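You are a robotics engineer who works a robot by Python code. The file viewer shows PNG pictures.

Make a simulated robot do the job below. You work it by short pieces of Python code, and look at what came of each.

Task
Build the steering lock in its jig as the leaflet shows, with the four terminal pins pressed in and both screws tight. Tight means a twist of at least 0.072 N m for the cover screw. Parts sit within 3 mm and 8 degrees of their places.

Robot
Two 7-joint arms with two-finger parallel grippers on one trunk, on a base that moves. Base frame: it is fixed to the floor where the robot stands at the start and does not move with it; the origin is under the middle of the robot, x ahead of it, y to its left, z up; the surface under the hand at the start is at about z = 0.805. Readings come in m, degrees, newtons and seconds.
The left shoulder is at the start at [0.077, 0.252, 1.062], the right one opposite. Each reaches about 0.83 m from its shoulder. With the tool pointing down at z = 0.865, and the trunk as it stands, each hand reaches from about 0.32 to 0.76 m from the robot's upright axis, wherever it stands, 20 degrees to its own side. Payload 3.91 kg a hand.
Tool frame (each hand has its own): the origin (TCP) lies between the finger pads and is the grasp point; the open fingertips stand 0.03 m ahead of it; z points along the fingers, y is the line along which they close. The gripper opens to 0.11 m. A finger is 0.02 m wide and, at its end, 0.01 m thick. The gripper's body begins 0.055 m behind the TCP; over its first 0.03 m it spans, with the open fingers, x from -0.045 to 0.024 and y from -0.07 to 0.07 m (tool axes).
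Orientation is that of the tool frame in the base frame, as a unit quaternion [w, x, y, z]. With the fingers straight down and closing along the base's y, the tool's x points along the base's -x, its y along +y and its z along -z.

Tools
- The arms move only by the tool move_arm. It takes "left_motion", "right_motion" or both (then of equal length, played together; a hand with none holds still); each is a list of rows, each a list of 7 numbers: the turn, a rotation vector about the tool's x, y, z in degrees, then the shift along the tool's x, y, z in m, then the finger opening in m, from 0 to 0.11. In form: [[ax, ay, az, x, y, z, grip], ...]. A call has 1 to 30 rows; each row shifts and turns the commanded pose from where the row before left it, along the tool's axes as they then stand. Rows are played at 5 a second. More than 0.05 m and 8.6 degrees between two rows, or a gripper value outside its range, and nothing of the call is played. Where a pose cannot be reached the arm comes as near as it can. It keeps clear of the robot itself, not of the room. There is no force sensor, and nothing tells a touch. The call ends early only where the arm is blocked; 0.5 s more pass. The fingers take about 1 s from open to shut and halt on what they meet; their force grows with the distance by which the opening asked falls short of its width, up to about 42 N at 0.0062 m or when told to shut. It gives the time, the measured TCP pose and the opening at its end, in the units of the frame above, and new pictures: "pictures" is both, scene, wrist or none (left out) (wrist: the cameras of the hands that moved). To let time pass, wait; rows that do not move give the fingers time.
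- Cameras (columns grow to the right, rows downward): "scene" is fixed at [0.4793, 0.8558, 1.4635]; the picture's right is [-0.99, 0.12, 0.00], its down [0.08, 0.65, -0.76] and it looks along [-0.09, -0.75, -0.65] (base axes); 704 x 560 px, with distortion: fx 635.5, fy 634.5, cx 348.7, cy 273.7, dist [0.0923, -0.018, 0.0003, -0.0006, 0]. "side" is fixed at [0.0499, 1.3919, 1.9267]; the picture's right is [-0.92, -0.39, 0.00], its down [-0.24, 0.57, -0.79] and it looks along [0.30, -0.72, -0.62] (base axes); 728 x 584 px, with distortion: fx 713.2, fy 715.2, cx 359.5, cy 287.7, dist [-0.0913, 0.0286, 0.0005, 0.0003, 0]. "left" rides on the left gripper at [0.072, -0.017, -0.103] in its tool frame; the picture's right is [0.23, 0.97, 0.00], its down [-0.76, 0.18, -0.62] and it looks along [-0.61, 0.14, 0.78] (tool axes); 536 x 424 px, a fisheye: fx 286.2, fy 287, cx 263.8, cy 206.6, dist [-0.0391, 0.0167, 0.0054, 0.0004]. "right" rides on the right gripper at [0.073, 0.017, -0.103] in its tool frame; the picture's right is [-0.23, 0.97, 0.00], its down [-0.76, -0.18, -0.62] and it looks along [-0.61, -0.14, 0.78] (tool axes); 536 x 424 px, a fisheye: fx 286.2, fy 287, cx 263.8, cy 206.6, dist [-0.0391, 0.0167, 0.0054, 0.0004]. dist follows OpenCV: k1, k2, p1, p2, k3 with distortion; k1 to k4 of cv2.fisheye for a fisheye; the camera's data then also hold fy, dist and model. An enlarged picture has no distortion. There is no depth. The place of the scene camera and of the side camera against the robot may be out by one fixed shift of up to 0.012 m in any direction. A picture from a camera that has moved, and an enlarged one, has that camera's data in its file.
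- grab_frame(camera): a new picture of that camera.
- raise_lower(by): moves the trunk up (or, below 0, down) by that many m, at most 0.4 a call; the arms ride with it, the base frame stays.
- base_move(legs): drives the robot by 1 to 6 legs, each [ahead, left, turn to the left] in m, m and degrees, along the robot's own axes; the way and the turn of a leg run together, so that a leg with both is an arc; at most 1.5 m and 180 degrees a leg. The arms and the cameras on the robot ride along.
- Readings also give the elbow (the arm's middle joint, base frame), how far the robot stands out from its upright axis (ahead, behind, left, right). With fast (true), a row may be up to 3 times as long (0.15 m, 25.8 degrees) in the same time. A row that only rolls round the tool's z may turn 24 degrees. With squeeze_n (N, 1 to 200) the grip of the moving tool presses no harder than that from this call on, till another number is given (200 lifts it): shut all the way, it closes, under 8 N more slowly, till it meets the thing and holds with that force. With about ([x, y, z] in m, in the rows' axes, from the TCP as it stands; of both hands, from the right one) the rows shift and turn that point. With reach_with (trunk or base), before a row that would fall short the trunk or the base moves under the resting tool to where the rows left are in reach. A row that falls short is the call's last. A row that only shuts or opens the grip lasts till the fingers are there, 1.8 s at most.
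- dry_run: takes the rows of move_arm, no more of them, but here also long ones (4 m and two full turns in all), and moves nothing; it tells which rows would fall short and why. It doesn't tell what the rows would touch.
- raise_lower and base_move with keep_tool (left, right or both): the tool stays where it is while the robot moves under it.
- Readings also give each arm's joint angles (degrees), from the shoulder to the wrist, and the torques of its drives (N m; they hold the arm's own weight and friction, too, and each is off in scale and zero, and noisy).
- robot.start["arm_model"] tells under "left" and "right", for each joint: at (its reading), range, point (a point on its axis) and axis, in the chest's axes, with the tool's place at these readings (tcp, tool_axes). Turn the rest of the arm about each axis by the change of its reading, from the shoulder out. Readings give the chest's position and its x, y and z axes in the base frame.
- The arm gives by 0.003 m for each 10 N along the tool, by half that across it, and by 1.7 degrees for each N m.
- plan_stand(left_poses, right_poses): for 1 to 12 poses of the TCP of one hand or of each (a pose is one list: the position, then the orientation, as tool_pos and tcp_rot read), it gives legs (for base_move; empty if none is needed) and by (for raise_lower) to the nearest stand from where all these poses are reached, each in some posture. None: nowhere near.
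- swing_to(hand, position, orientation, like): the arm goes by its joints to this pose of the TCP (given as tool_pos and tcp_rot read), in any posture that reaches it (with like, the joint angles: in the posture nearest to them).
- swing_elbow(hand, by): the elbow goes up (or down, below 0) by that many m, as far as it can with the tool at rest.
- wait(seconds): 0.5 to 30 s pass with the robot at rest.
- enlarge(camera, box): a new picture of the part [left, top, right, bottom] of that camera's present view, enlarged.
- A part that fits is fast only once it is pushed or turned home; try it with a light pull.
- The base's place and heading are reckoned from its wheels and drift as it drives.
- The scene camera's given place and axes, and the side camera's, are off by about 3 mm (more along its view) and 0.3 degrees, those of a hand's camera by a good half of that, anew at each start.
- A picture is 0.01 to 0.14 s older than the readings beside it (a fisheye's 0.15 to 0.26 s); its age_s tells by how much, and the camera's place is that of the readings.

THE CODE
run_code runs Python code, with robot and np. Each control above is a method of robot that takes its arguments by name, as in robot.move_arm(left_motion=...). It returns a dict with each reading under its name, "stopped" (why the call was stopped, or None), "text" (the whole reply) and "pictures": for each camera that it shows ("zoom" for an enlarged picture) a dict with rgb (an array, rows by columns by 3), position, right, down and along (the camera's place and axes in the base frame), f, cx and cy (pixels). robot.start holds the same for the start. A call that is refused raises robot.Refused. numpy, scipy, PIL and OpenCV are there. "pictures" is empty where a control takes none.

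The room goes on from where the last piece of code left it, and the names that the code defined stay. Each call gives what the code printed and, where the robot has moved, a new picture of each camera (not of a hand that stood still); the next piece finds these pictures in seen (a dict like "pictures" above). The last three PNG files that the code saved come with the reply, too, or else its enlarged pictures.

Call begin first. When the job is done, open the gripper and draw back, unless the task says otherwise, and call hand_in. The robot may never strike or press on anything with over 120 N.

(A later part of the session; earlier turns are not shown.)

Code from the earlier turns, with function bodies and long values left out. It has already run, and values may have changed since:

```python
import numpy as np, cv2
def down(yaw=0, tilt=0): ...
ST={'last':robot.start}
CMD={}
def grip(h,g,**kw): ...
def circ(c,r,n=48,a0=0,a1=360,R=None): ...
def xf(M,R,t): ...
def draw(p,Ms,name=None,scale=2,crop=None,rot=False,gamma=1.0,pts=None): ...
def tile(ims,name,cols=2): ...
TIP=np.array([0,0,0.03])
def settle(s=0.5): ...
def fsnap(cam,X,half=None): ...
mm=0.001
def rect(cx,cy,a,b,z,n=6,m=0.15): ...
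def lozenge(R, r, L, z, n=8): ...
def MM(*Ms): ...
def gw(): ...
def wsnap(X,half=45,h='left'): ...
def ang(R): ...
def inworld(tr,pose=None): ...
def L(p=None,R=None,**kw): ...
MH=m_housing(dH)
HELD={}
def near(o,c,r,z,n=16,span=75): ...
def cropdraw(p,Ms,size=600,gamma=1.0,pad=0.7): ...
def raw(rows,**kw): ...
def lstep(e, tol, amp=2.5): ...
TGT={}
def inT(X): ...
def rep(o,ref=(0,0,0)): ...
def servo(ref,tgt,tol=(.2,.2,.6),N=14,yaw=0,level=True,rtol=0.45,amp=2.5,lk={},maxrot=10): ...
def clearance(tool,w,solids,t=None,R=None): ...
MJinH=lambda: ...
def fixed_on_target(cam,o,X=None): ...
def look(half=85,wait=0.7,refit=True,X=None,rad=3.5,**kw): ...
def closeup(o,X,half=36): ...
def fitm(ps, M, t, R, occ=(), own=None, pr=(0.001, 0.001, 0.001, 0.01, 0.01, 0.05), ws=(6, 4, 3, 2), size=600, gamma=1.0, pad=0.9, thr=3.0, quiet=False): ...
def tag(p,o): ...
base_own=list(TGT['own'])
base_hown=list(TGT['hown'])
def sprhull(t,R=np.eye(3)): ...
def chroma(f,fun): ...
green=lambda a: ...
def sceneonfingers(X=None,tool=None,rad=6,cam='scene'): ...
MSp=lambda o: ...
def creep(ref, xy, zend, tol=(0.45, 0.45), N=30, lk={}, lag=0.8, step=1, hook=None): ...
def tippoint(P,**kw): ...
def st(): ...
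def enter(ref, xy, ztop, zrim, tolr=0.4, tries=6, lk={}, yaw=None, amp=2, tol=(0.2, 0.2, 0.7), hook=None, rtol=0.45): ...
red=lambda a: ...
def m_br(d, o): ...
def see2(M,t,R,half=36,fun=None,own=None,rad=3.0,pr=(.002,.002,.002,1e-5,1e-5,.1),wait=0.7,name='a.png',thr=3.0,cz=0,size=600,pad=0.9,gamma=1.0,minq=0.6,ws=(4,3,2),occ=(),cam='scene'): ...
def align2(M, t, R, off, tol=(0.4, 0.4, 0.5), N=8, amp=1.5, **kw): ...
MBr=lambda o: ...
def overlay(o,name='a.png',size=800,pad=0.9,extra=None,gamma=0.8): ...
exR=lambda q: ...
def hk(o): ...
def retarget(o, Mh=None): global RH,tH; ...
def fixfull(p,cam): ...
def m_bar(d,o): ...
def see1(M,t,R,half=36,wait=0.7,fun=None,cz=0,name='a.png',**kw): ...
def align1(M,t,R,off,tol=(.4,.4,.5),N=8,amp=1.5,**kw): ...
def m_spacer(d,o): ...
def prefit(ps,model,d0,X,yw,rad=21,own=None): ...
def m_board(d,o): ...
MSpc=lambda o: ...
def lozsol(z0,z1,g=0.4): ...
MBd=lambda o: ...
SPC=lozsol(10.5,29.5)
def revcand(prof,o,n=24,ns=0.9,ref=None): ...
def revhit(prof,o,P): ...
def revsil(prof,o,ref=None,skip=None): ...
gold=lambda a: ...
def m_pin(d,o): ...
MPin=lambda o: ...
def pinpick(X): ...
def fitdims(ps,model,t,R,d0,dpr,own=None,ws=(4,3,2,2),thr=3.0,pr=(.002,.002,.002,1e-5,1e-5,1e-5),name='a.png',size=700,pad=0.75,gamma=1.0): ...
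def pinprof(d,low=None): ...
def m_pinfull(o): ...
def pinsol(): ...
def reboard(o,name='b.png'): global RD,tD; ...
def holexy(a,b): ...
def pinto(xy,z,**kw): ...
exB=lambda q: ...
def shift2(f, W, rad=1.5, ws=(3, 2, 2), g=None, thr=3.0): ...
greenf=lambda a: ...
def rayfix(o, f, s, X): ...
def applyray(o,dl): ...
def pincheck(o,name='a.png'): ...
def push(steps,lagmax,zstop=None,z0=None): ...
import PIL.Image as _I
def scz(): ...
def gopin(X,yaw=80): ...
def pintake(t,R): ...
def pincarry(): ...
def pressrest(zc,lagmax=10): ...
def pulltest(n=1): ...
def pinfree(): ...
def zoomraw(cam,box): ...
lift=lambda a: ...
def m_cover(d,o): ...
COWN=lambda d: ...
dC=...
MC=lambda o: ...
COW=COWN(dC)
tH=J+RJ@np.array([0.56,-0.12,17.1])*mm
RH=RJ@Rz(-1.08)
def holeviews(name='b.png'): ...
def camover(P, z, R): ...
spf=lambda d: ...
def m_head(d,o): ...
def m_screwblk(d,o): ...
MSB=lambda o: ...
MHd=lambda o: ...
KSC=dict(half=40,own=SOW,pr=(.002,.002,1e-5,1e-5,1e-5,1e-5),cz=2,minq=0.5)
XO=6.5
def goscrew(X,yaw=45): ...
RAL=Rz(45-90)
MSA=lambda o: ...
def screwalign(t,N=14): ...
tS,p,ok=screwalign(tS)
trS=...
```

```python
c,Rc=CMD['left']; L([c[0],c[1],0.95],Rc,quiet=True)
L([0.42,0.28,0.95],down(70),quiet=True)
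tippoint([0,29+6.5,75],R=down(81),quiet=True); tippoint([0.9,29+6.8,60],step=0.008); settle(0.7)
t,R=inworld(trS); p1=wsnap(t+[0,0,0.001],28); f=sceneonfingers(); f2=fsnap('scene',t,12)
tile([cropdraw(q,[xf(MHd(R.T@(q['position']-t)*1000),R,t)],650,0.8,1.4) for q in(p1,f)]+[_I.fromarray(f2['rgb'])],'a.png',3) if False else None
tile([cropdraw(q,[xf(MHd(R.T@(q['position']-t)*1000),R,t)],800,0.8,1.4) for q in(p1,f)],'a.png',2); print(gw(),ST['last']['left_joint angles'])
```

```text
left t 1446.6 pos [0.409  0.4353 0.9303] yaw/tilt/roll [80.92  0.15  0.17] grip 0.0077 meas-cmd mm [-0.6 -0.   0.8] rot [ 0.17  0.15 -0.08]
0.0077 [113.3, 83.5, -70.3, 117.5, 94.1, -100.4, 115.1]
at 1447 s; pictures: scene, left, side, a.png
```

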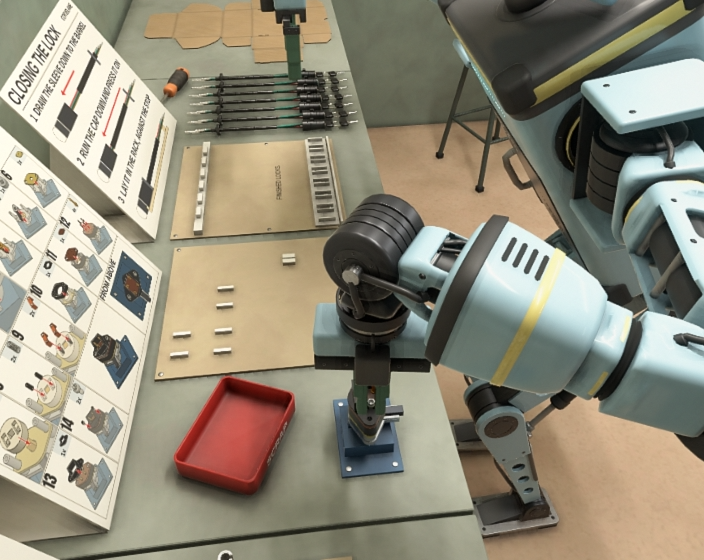

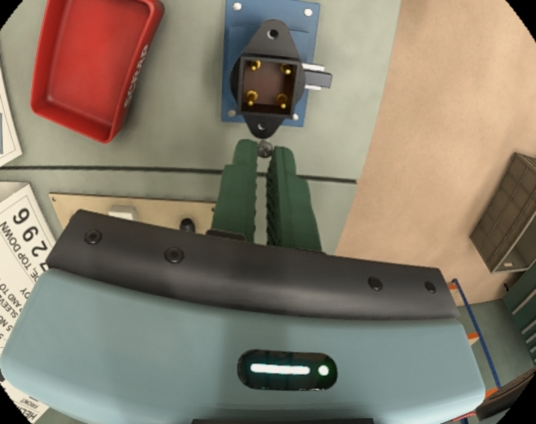

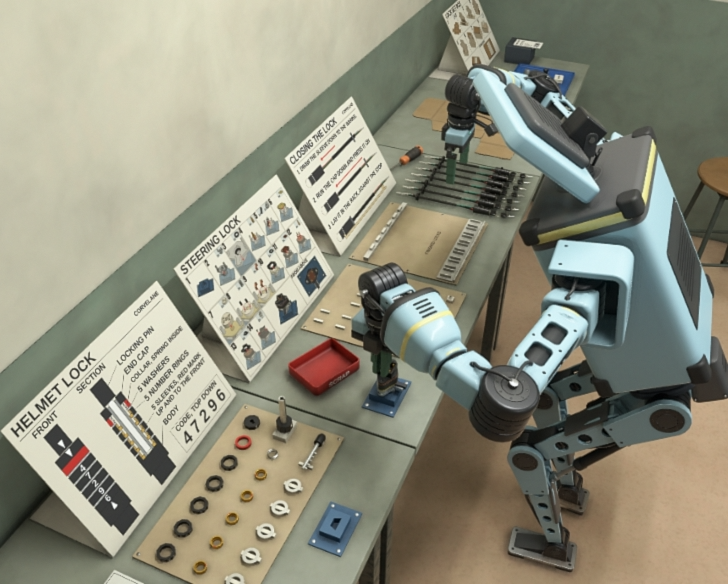

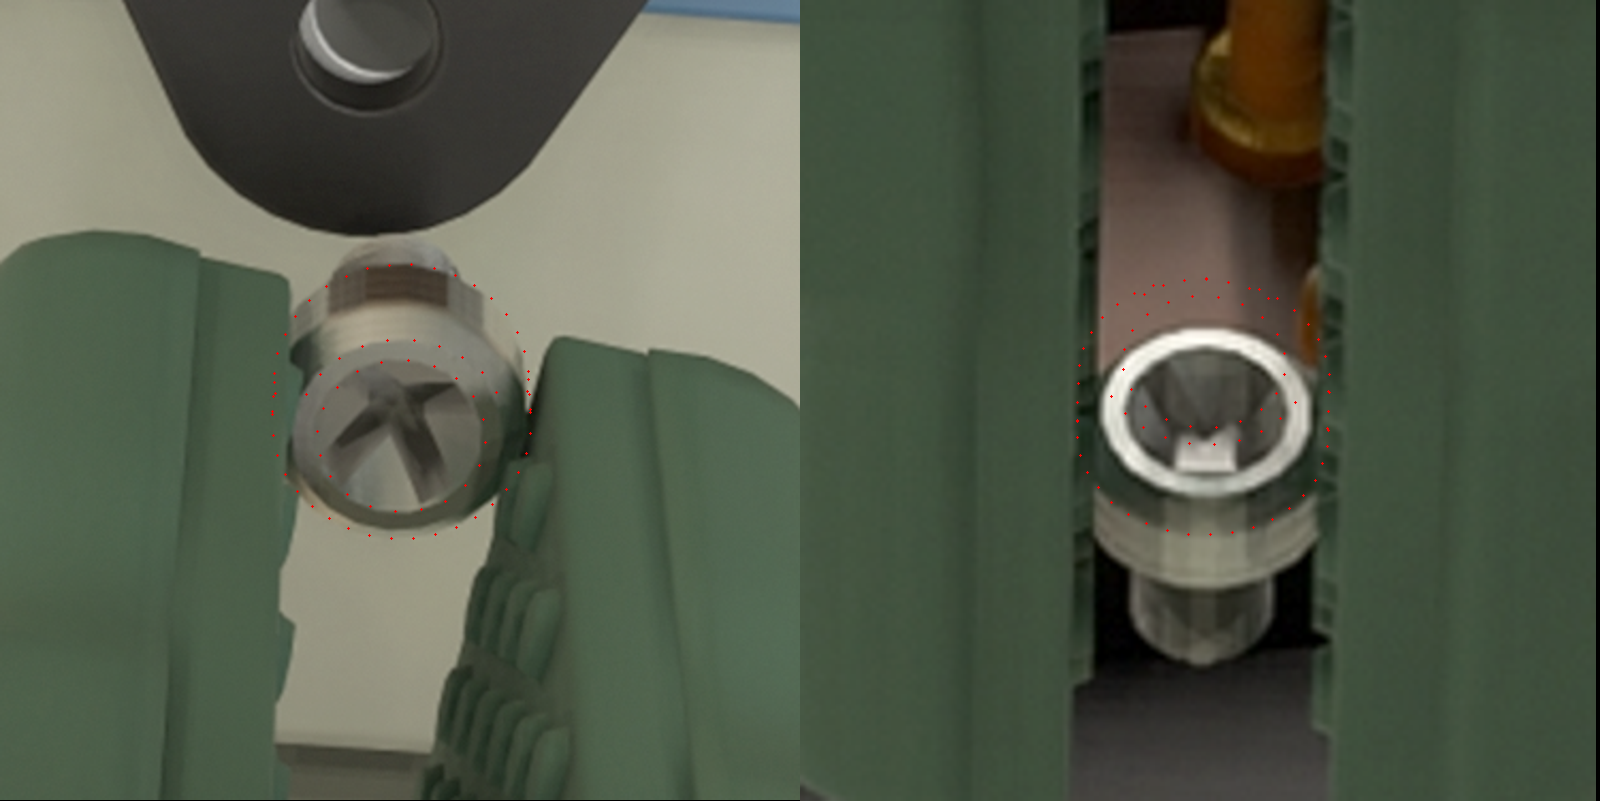

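```python
def scpf(d): return [(d[7],-d[5]),(d[6],-d[5]+d[8]),(d[6],-0.01),(d[0],0),(d[0],d[1]),(d[2],d[3])]
dW0=np.array([4.43,3.1,3.62,4.05,2.87,8.0,2.5,1.2,1.6])
def m_screw(d,o): return np.vstack([revsil(scpf(d),o,ref=scpf(dW0)),MM(circ([0,0,d[3]],d[4],20),near(o,(0,0),d[2],d[3],10,70))])
dW=dW0.copy(); MW=lambda o:m_screw(dW,o)
WSOL=[('c',0,0,4.7,-0.2,4.3),('c',0,0,2.7,-8.2,0)]
HELD.clear(); HELD.update(M=MW,tr=trS,solid=WSOL,own=None,half=30,c=(0,0,0))
NRS=dict(refit=False,close=True,half=100)
o=look(**NRS); rep(o)
pc=tag(closeup(o,tH+RH@np.array([0,0,35])*mm,75),o); f,Wt=fixed_on_target('scene',o); tag(f,o)
tCv,RCv,ims=fitm([chroma(pc,lift),chroma(f,lift)],MC,tH+RH@np.array([0.3,0.2,32.7])*mm,RH,own=COW,pr=(.001,.001,.001,1e-5,1e-5,.02),pad=0.6,gamma=0.6,size=800); tile(ims,'b.png')
f=overlay(o,pad=1.2); print(sceneonfingers()['finfo'])
```

```text
ref [-0.85 29.63 61.57] ypr [-7.66  0.14  0.11] | in tool [ 6.86 -0.   30.43] | tip [ 0.06 36.43 62.01] ('', 'inl 88/94 med 0.25 px')
scene trim [0.19 0.21 0.17] inl 68/118 med 0.39 px
fitm at [ 0.43  0.19 33.08] ypr [ 0.04  0.   -0.  ] inl 184/239 med 0.54 px [180, 59]
scene trim [0.19 0.21 0.15] inl 69/118 med 0.38 px
inl 16/16 med 0.06 px
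at 1448 s; pictures: scene, side, b.png, a.png
```

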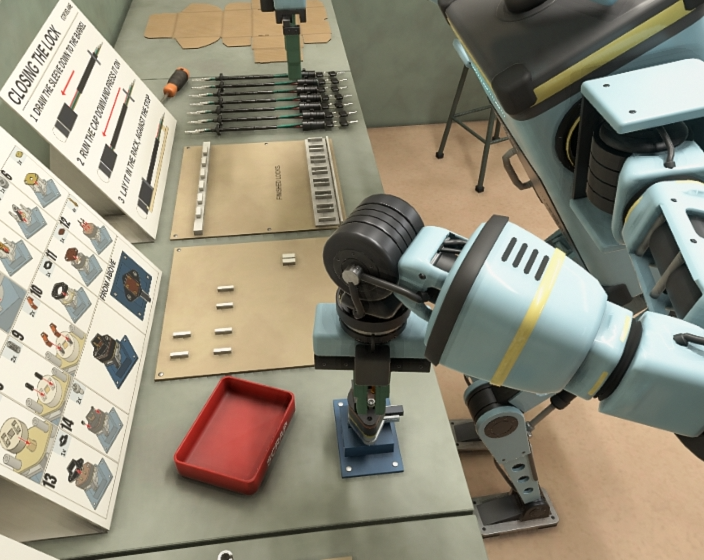

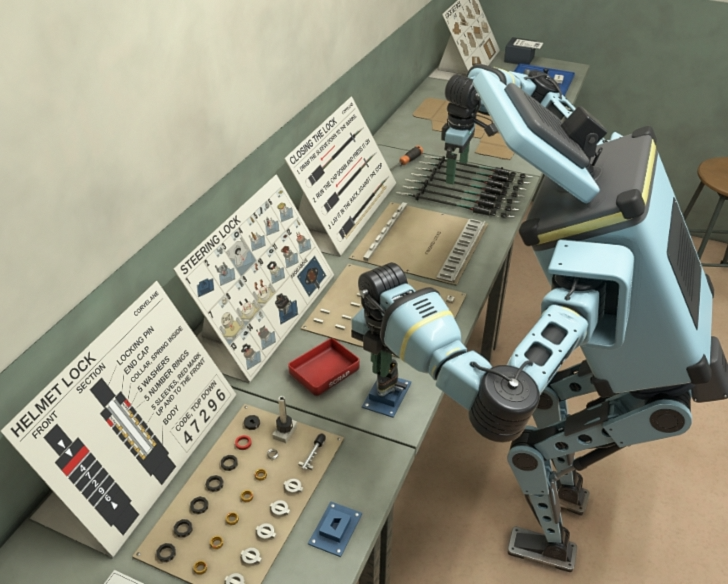

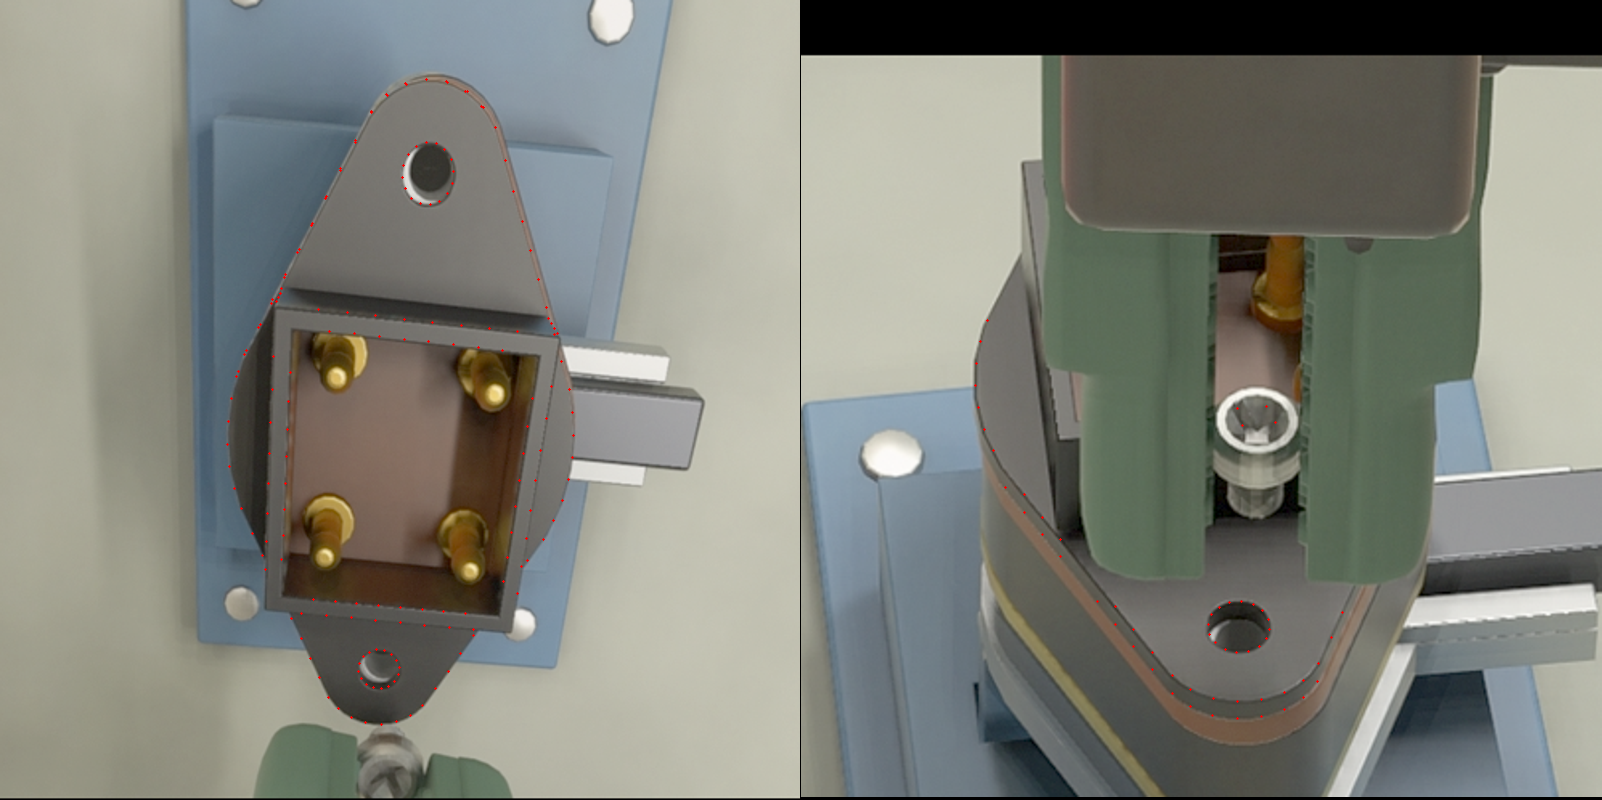

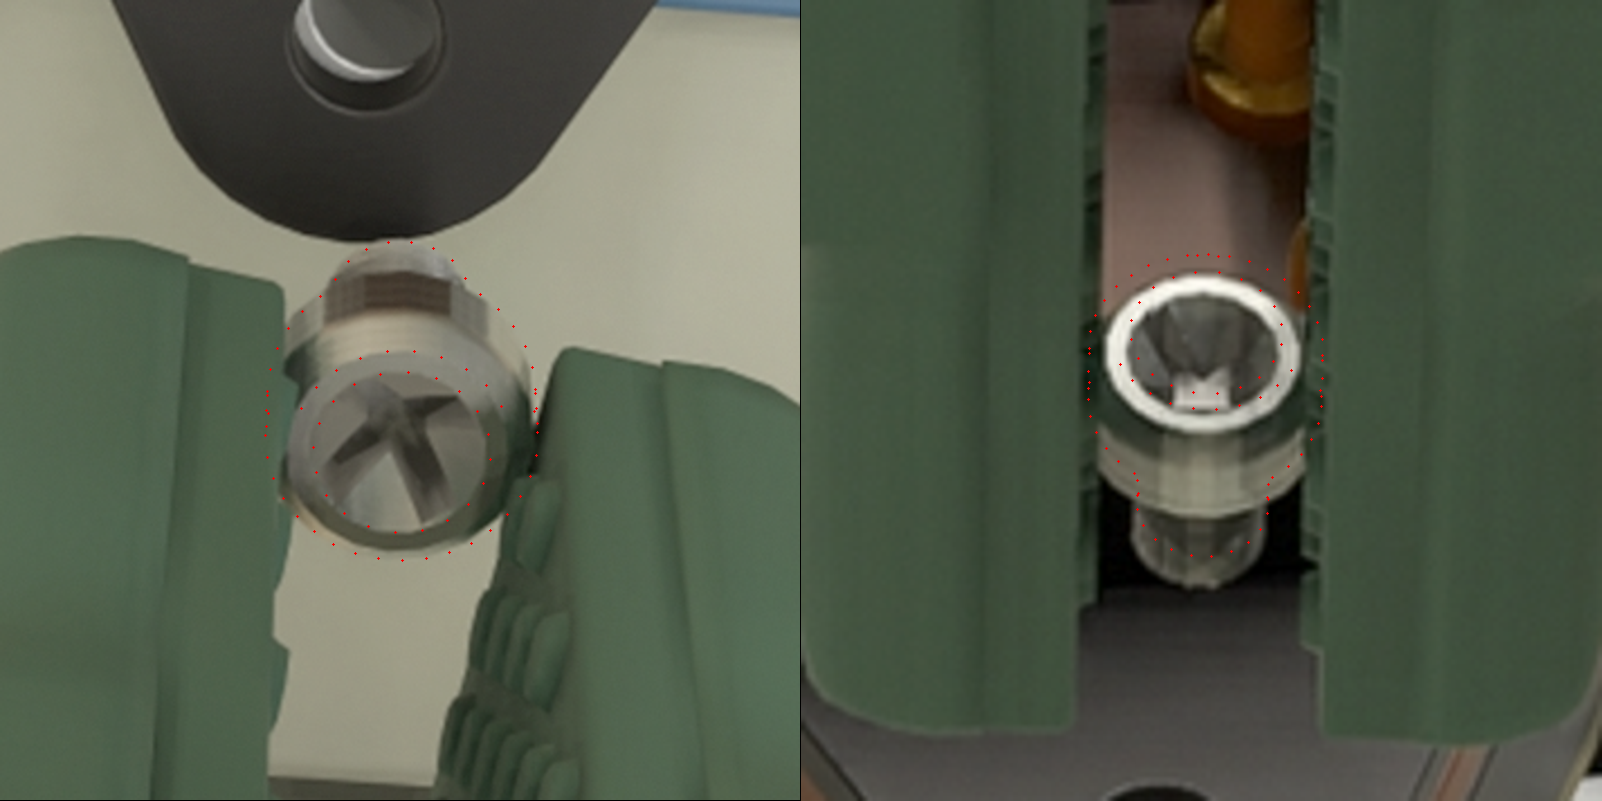

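```python
tCv=tH+RH@np.array([0.38,0.2,32.8])*mm
def MCtop():
    R_,r_,rh,ax,ay,bx,by,H,T,ox=dC
    return MM(lozenge(R_,r_,29,0),circ([0,29,0],rh,16),circ([0,-29,0],rh,16),rect(0,0,ax,ay,H,8),rect(0,0,bx,by,H,8))
COVS=lozsol(30,32.3)+[('b',(-15.0,-16.2,30),(15.6,16.6,46.3))]
TGT['own']=base_own+SPC+COVS; TGT['hown']=base_hown+SPC+COVS
TGT['M']=np.vstack([MH,MJinH(),xf(MCtop(),RH.T@RCv,RH.T@(tCv-tH))])
REFS=(0,0,0)
o=look(**NRS); rep(o); applyray(o,-0.9)
REF=(0,0,0); pinto([0,29],48,step=0.005,quiet=True); o=look(**NRS); rep(o)
t,R=o['part']; f,Wt=fixed_on_target('scene',o); tag(f,o); pw=tag(o['pht'],o)
t2,R2,d2=fitdims([pw,f],m_screw,t,R,dW,[.05,.2,.05,.05,.05,1,.3,.3,.3],pr=(.001,.001,.001,.02,.02,1e-5),pad=1.0,size=800)[:3]
print(inT(t).round(2),inT(t2).round(2),ang(RH.T@R2),d2)
```

```text
ref [-0.93 29.53 61.61] ypr [-7.7   0.09  0.19] | in tool [ 6.86 -0.   30.43] | tip [-0.01 36.33 62.06] ('', 'inl 225/248 med 0.37 px')
ref [-0.12 28.26 46.59] ypr [-7.67  0.07  0.15] | in tool [ 6.46  0.1  31.23] | tip [ 0.84 34.65 47.84] ('', 'inl 201/228 med 0.36 px')
scene trim [ 0.16  0.01 -0.18] inl 77/130 med 0.42 px
inl 82/107 med 0.38 px shift [ 0.22 -0.18 -0.03] [-2.49 -0.03  0.  ] dims [4.47 2.75 3.65 4.11 2.92 7.41 2.52 1.2  1.65]
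[-0.12 28.26 46.59] [ 0.1  28.08 46.57] [-7.66 -0.35 -2.3 ] [4.4666 2.7459 3.6476 4.1074 2.9225 7.4092 2.5162 1.2    1.6532]
at 1450 s; pictures: scene, left, side, a.png
```

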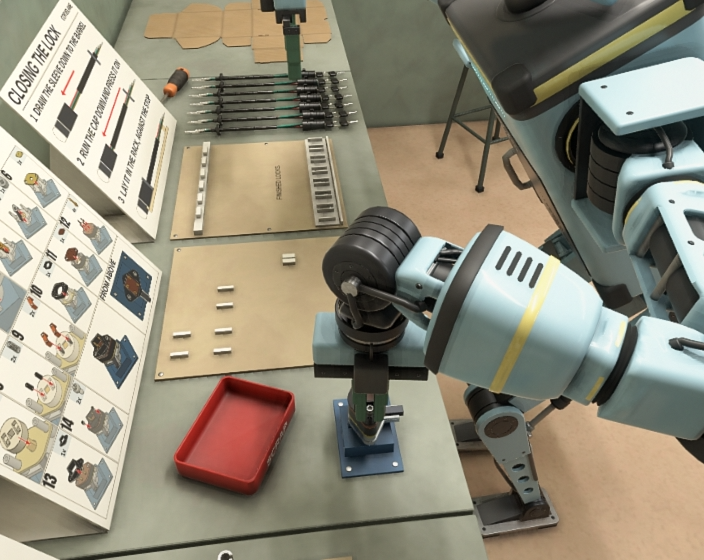

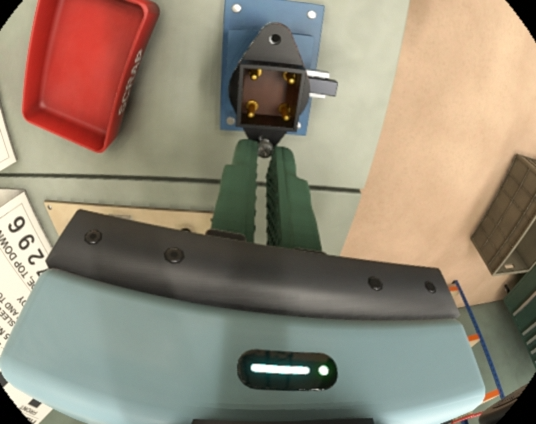

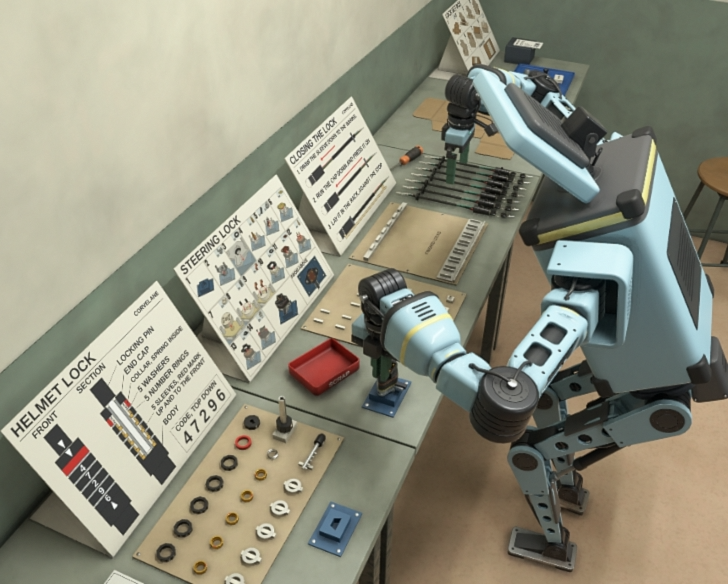

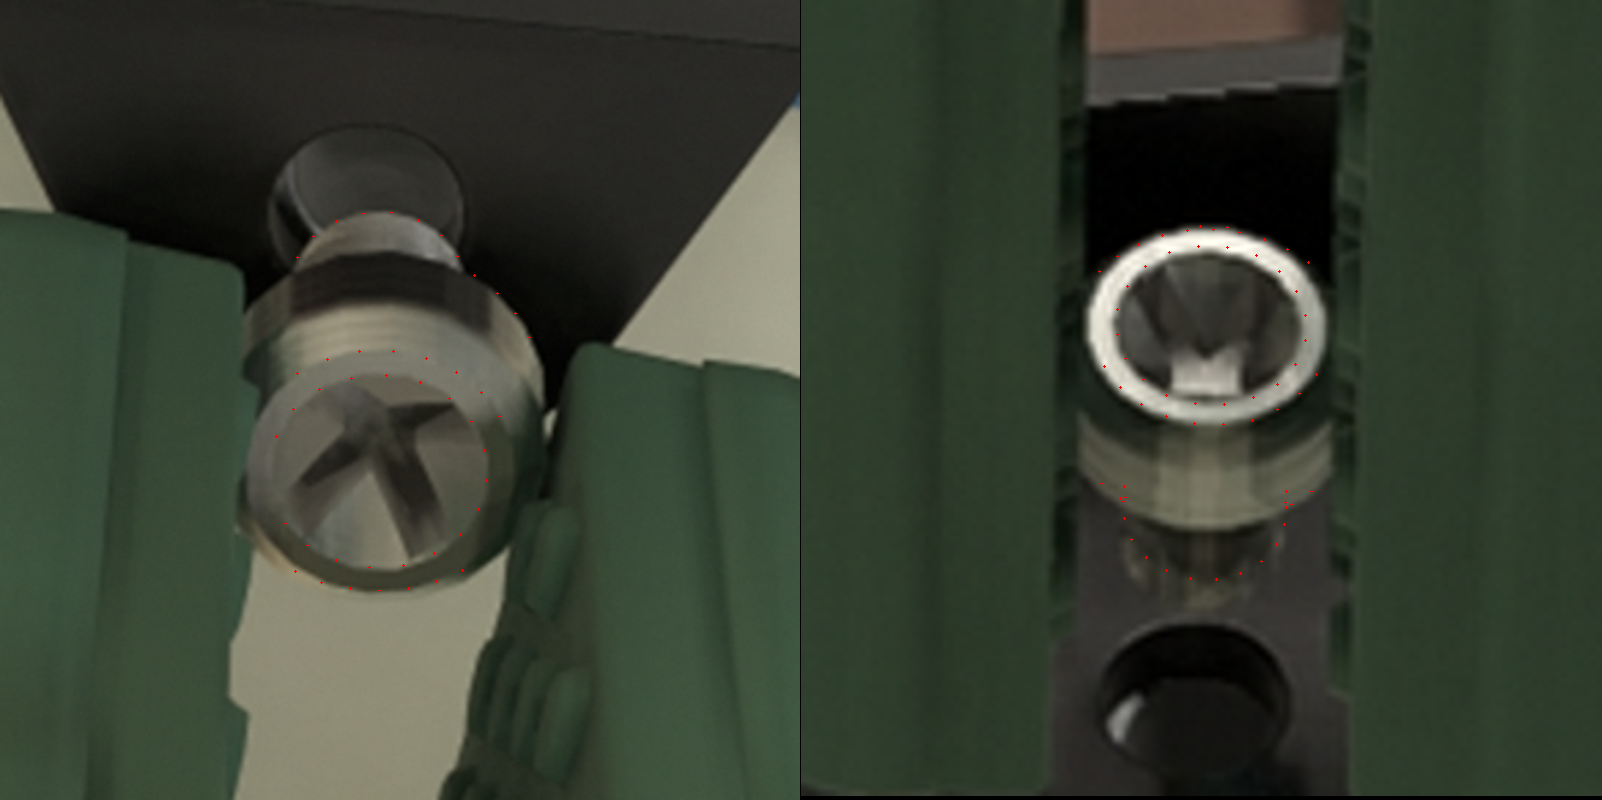

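```python
dW0=np.array([4.45,2.85,3.63,4.08,2.88,8.5,2.5,1.2,1.8]); dW=dW0.copy()
WSOL=[('c',0,0,4.7,-0.2,4.3),('c',0,0,2.7,-8.7,0)]; HELD['solid']=WSOL
t2,R2,d2=fitdims([pw,f],m_screw,t,R,dW,[.03,.2,.03,.05,.03,.5,.1,.3,.3],pr=(.001,.001,.001,.006,.006,1e-5),pad=1.0,size=800,ws=(3,2,2))[:3]
print(inT(t).round(2),inT(t2).round(2),ang(RH.T@R2),d2)
```

```text
inl 94/115 med 0.38 px shift [ 0.21 -0.08 -0.05] [-1.07  0.04 -0.  ] dims [4.49 2.56 3.64 4.14 2.9  8.35 2.47 1.46 2.03]
[-0.12 28.26 46.59] [ 0.09 28.19 46.54] [-7.67 -0.05 -0.92] [4.4868 2.5628 3.6412 4.1352 2.9015 8.3519 2.4659 1.463  2.0295]
at 1450 s; pictures: a.png
```

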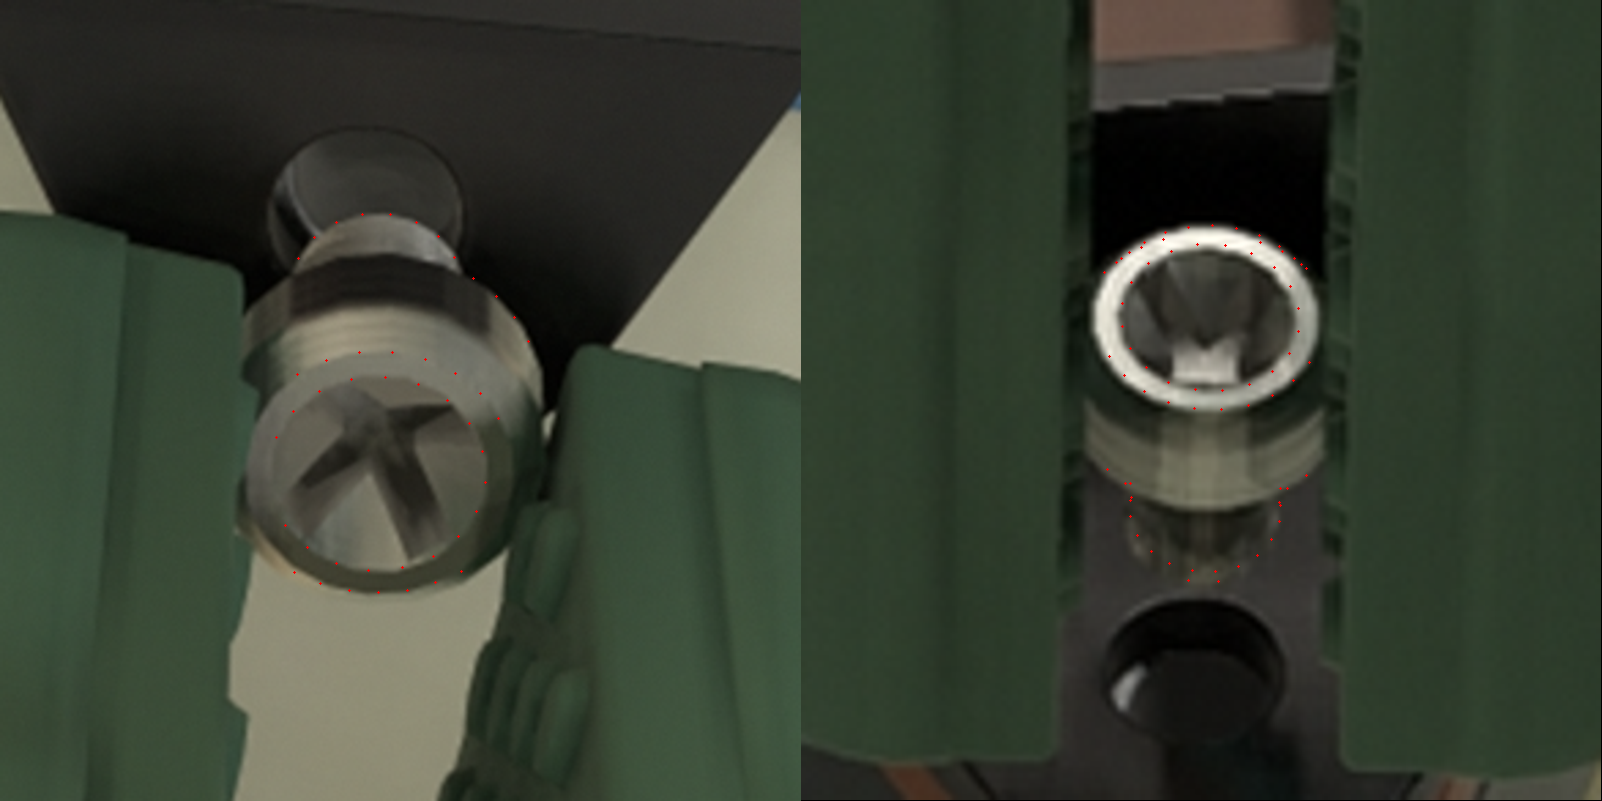

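```python
dW=d2.copy(); c,Rc=o['tool']; HELD['tr']=(Rc.T@(t2-c),HELD['tr'][1]); print(HELD['tr'][0]*1000)
SOCK=[('b',(-15.25,-16.55,32.8),(16.0,16.95,47.0))]
def stance(s,dy,xo=6.5,zt=33.3):
    R=RH@down(90*s+dy); X=tH+RH@np.array([0,29*s,zt])*mm
    return (X-R@(TIP+[xo*mm,0,0]),R)
for w in(0.0075,0.012,0.014):
    print(w,[(dy,clearance(stance(1,dy),w,SOCK)[0]) for dy in(-36,-32,-28,-24,-20,20,24,28,32,36)])
HX=np.array([0.05,29.03]); REF=(0,0,-8.35)
pinto(HX,35,step=0.003,quiet=True)
o,ok=servo(REF,np.r_[HX,34.4],tol=(.15,.15,.6),yaw=None,lk=NRS,amp=1.4,N=30,rtol=2.0); print(ok)
exS=lambda q:[xf(MM(circ([0,29,30],2.6,20),circ([0.38,29.2,32.8],2.87,20)),RH,tH)]
f=overlay(o,extra=exS,pad=1.1,gamma=0.6)
```

```text
[ 6.5047 -0.1205 31.2779]
0.0075 [(-36, 0.4), (-32, 1.1), (-28, 1.9), (-24, 2.7), (-20, 3.6), (20, 3.6), (24, 2.7), (28, 1.9), (32, 1.1), (36, 0.4)]
0.012 [(-36, -0.9), (-32, -0.1), (-28, 0.8), (-24, 1.8), (-20, 2.8), (20, 2.8), (24, 1.8), (28, 0.8), (32, -0.1), (36, -0.9)]
0.014 [(-36, -1.5), (-32, -0.6), (-28, 0.4), (-24, 1.4), (-20, 2.5), (20, 2.6), (24, 1.4), (28, 0.4), (32, -0.6), (36, -1.5)]
0 err [0.3  1.2  1.26] rot [ 0.19  0.09 -0.  ] ('', 'inl 198/228 med 0.35 px')
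1 err [-0.03 -0.29 -0.15] rot [ 0.16  0.06 -0.  ] ('', 'inl 190/221 med 0.37 px')
2 err [-0.13 -0.69 -0.22] rot [ 0.15  0.08 -0.  ] ('', 'inl 186/220 med 0.36 px')
3 err [-0.04 -0.15 -0.73] rot [ 0.16  0.05 -0.  ] ('', 'inl 195/221 med 0.34 px')
4 err [0.16 0.59 0.35] rot [ 0.19  0.06 -0.  ] ('', 'inl 201/225 med 0.39 px')
5 err [ 0.03 -0.38  0.18] rot [ 0.16  0.05 -0.  ] ('', 'inl 194/221 med 0.34 px')
6 err [0.19 0.49 0.27] rot [ 0.2   0.05 -0.  ] ('', 'inl 199/224 med 0.39 px')
7 err [0.19 0.51 0.32] rot [ 0.19  0.04 -0.  ] ('', 'inl 203/225 med 0.35 px')
8 err [ 0.08 -0.43  1.14] rot [ 0.17  0.04 -0.  ] ('', 'inl 198/224 med 0.34 px')
9 err [-1.01 -0.87  0.13] rot [ 0.17  0.08 -0.  ] ('', 'inl 193/222 med 0.30 px')
10 err [ 0.07 -0.02  0.16] rot [ 0.18  0.06 -0.  ] ('', 'inl 193/223 med 0.35 px')
True
scene trim [0.18 0.14 0.01] inl 65/116 med 0.43 px
at 1465 s; pictures: scene, left, side, a.png
```

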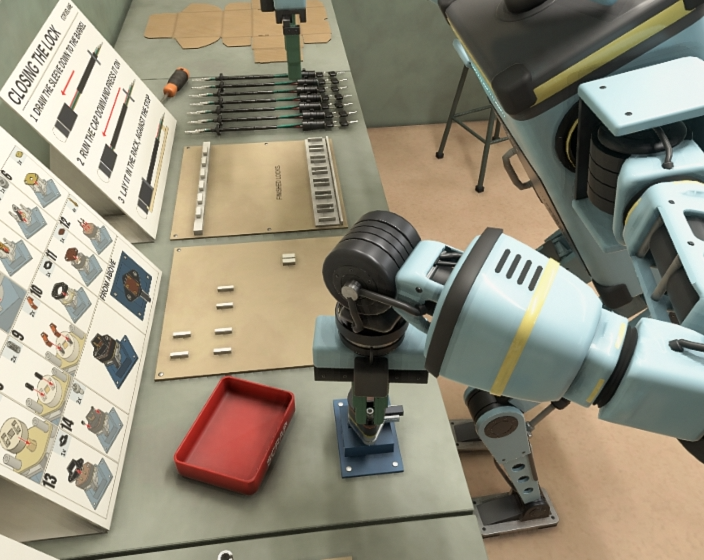

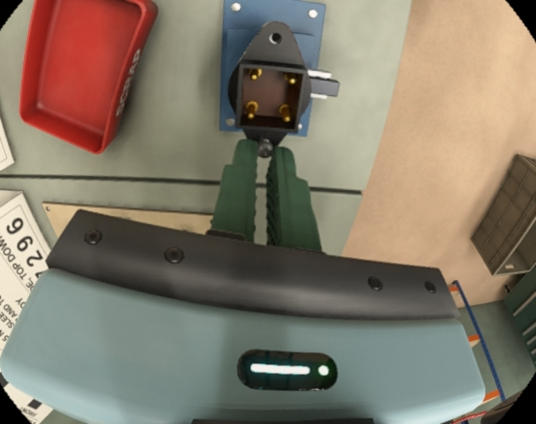

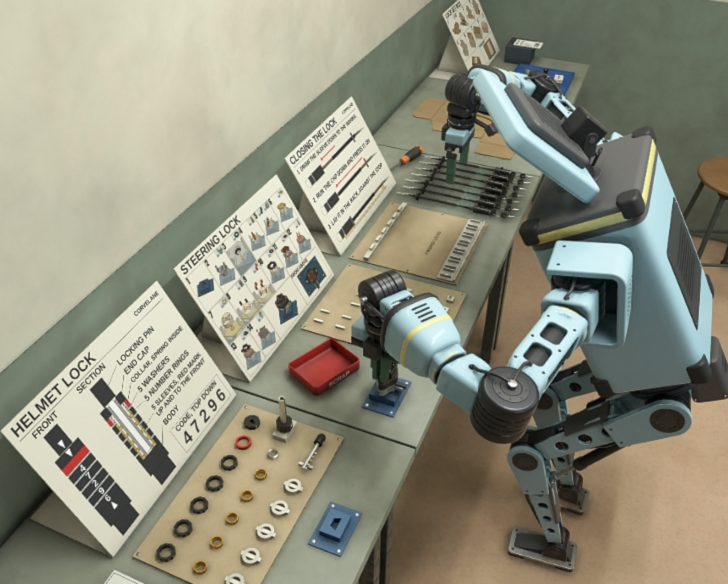

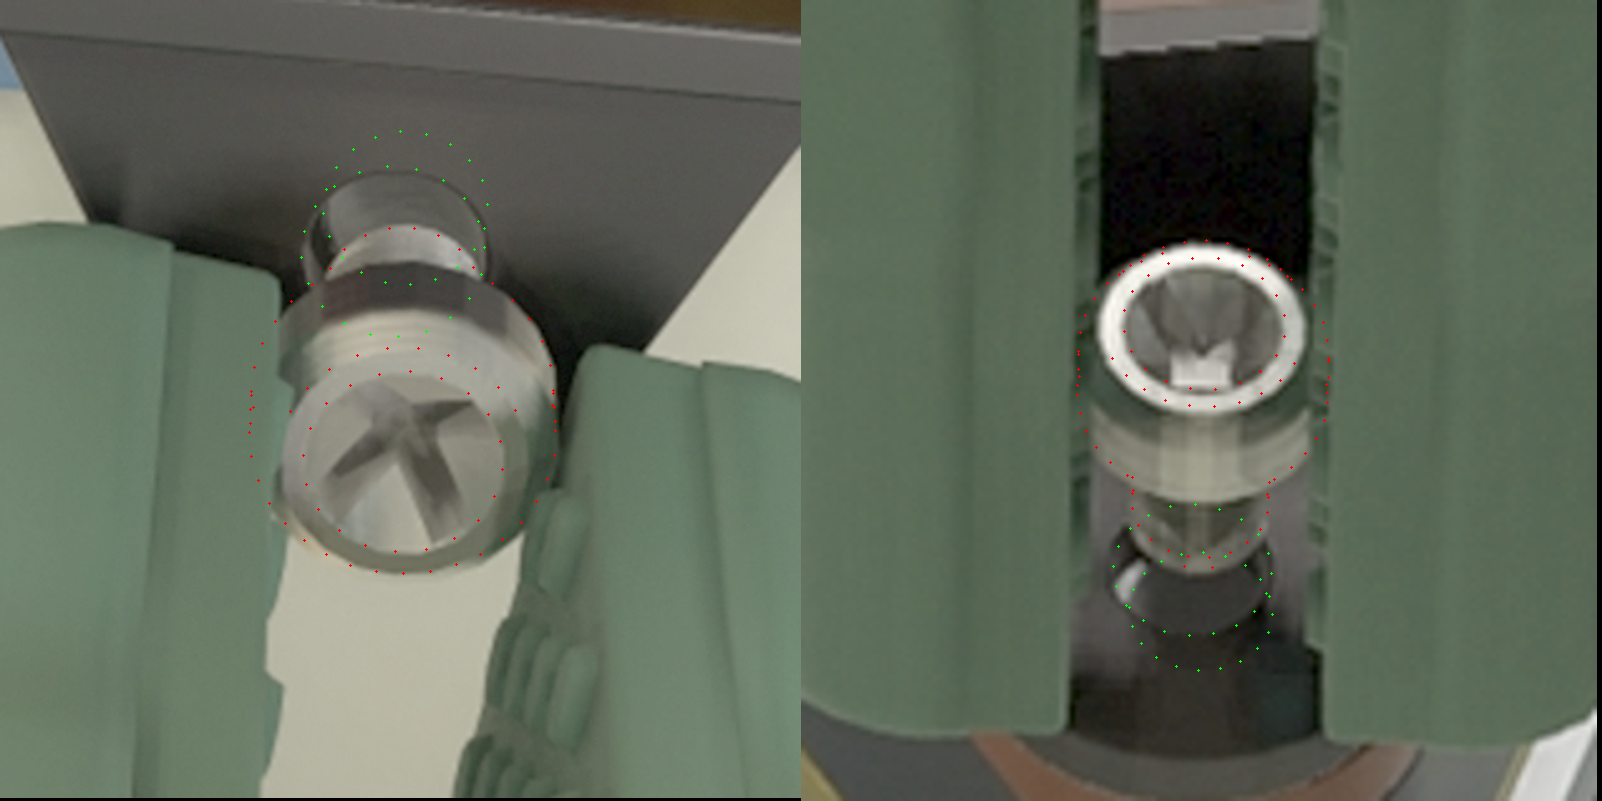

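```python
o,zc=push([1]*11,0.7,24.9)
f=overlay(o,extra=exS,pad=1.1,gamma=0.6)
```

```text
ref [ 0.73 29.01 32.92] err [ 0.68 -0.02] lag -0.56 ypr [-7.69  0.07  0.15] [ 9.77  2.98  8.1  -1.17  0.1   0.   -0.17] 191/222 
ref [ 0.69 29.05 31.89] err [0.64 0.02] lag -0.58 ypr [-7.68  0.08  0.14] [ 9.44  2.83  8.2  -0.99  0.12  0.   -0.15] 185/219 
ref [ 0.68 29.05 30.85] err [0.63 0.02] lag -0.63 ypr [-7.68  0.09  0.14] [ 9.63  3.01  7.92 -0.8   0.1  -0.02 -0.12] 184/220 
ref [ 0.13 29.   30.14] err [ 0.08 -0.03] lag -0.33 ypr [-7.62 -0.15  0.26] [ 9.88  2.88  8.26 -0.91  0.04  0.17 -0.14] 151/218 
ref [ 0.29 29.08 29.36] err [0.24 0.05] lag -0.11 ypr [-7.65 -0.2   0.26] [10.11  1.79  8.46 -0.98 -0.11  0.44 -0.13] 152/215 
ref [ 0.33 29.08 28.78] err [0.28 0.05] lag 0.30 ypr [-7.63 -0.14  0.19] [ 9.32  3.06  7.79 -0.81  0.04  0.2  -0.13] 137/212 
ref [ 0.43 29.24 28.54] err [0.38 0.21] lag 1.06 ypr [-7.64 -0.01  0.46] [ 8.71  1.58  7.06 -0.88 -0.05  0.56 -0.13] 133/213 
scene trim [0.23 0.55 0.72] inl 44/98 med 0.52 px
at 1474 s; pictures: scene, left, side, a.png
```

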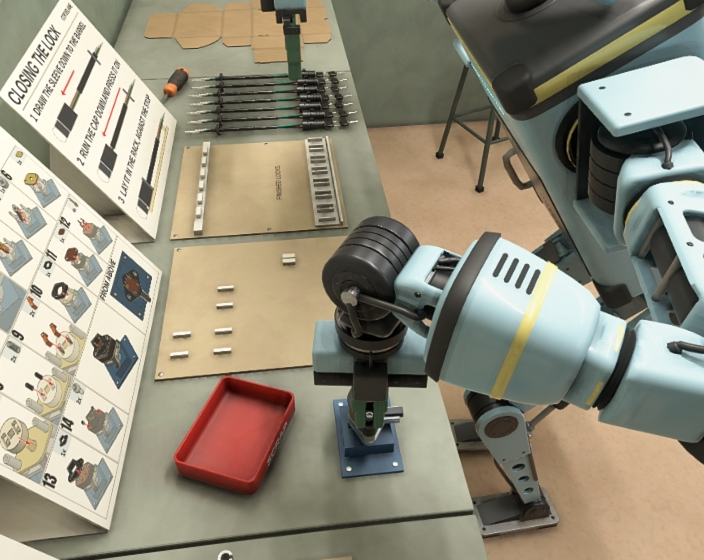

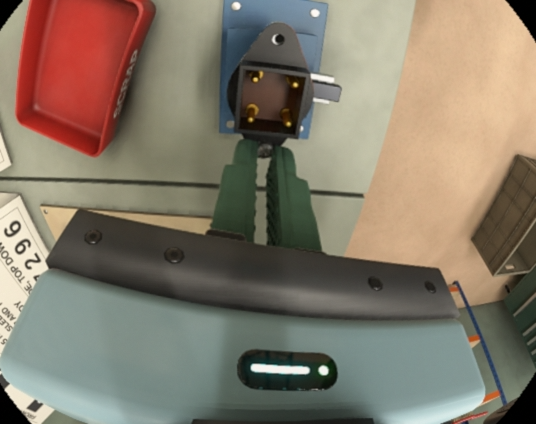

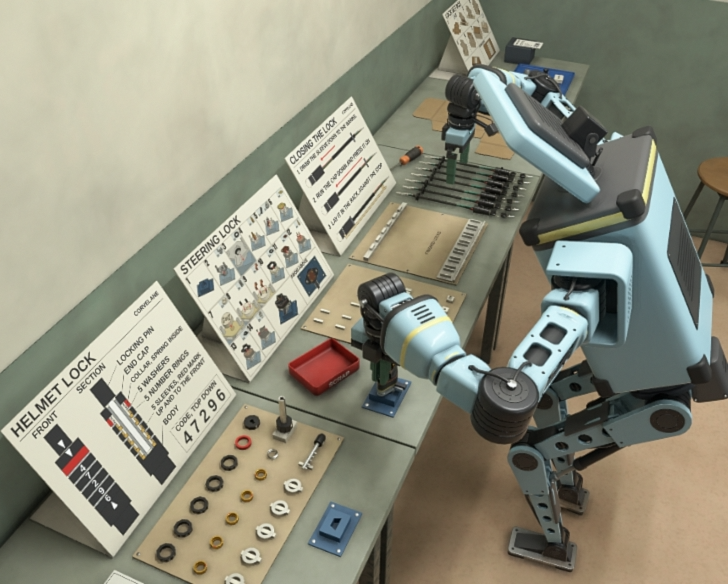

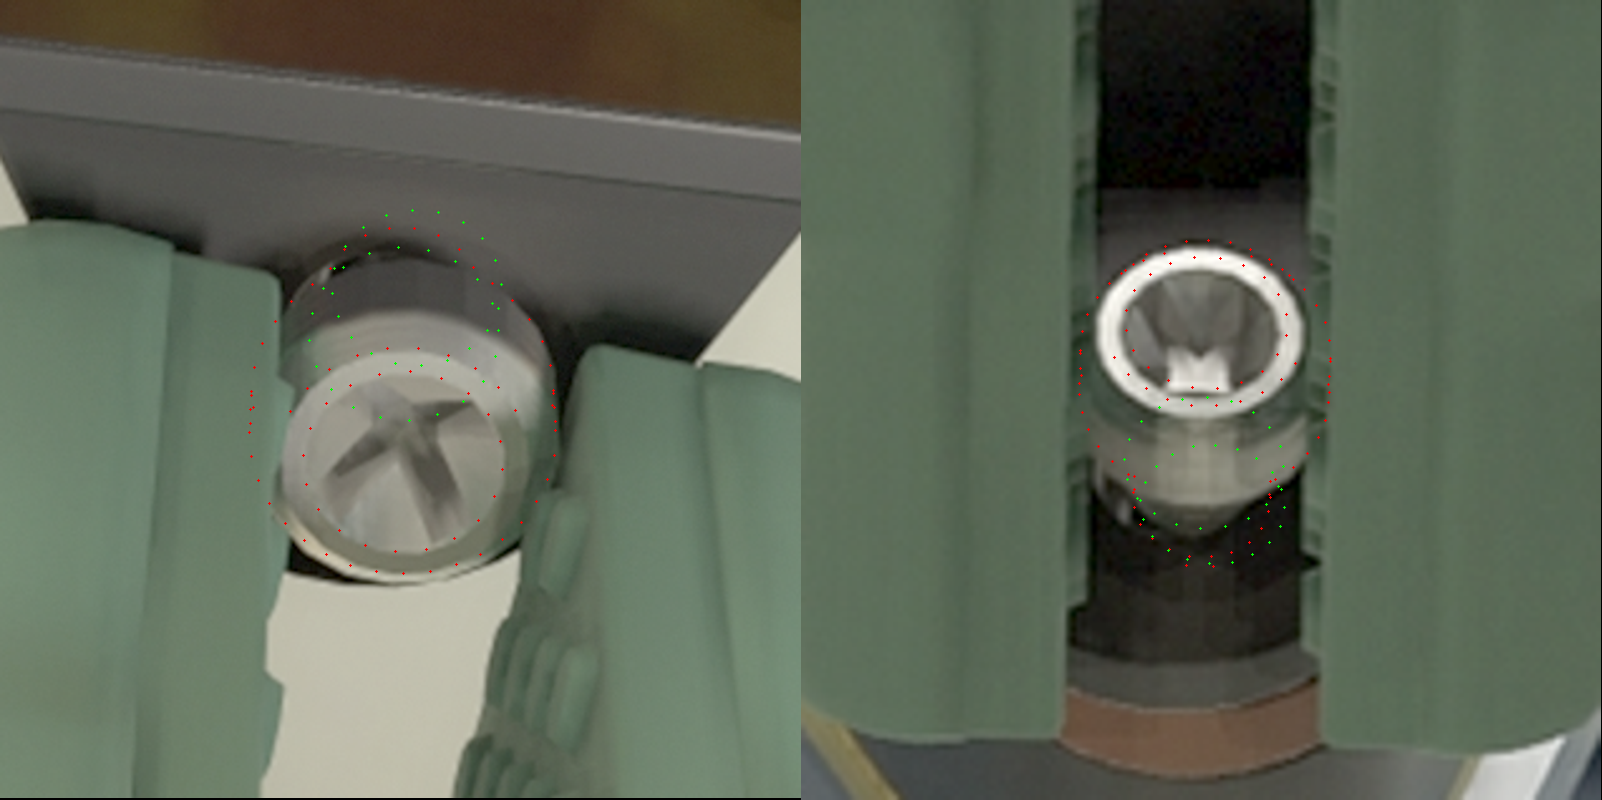

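```python
MCOVT=lambda:xf(MCtop(),RH.T@RCv,RH.T@(tCv-tH))
TGT['M']=np.vstack([MH,MJinH()]); o=look(**{**NRS,'wait':0}); rep(o,REF)
pc=tag(closeup(o,tH+RH@np.array([0,0,35])*mm,75),o); f,Wt=fixed_on_target('scene',o); tag(f,o)
t3,R3,ims=fitm([chroma(pc,lift),chroma(f,lift)],MC,tCv,RCv,own=COW,pr=(.001,.001,.001,.02,.02,.02),pad=0.6,gamma=0.6,size=800); tile(ims,'b.png')
tile([draw(o['p'],o['W'],scale=1.5),draw(f,[Wt],scale=1.4,gamma=0.7)],'a.png')
```

```text
ref [ 0.7  29.43 28.69] ypr [-7.68  0.2   0.23] | in tool [ 6.5  -0.12 31.28] | tip [ 1.48 35.85 38.35] ('', 'inl 65/87 med 0.27 px')
scene trim [0.22 0.44 0.53] inl 44/88 med 0.45 px
fitm at [ 0.7   0.51 32.96] ypr [-1.49  0.94 -0.27] inl 141/187 med 0.44 px [165, 22]
at 1474 s; pictures: b.png, a.png
```

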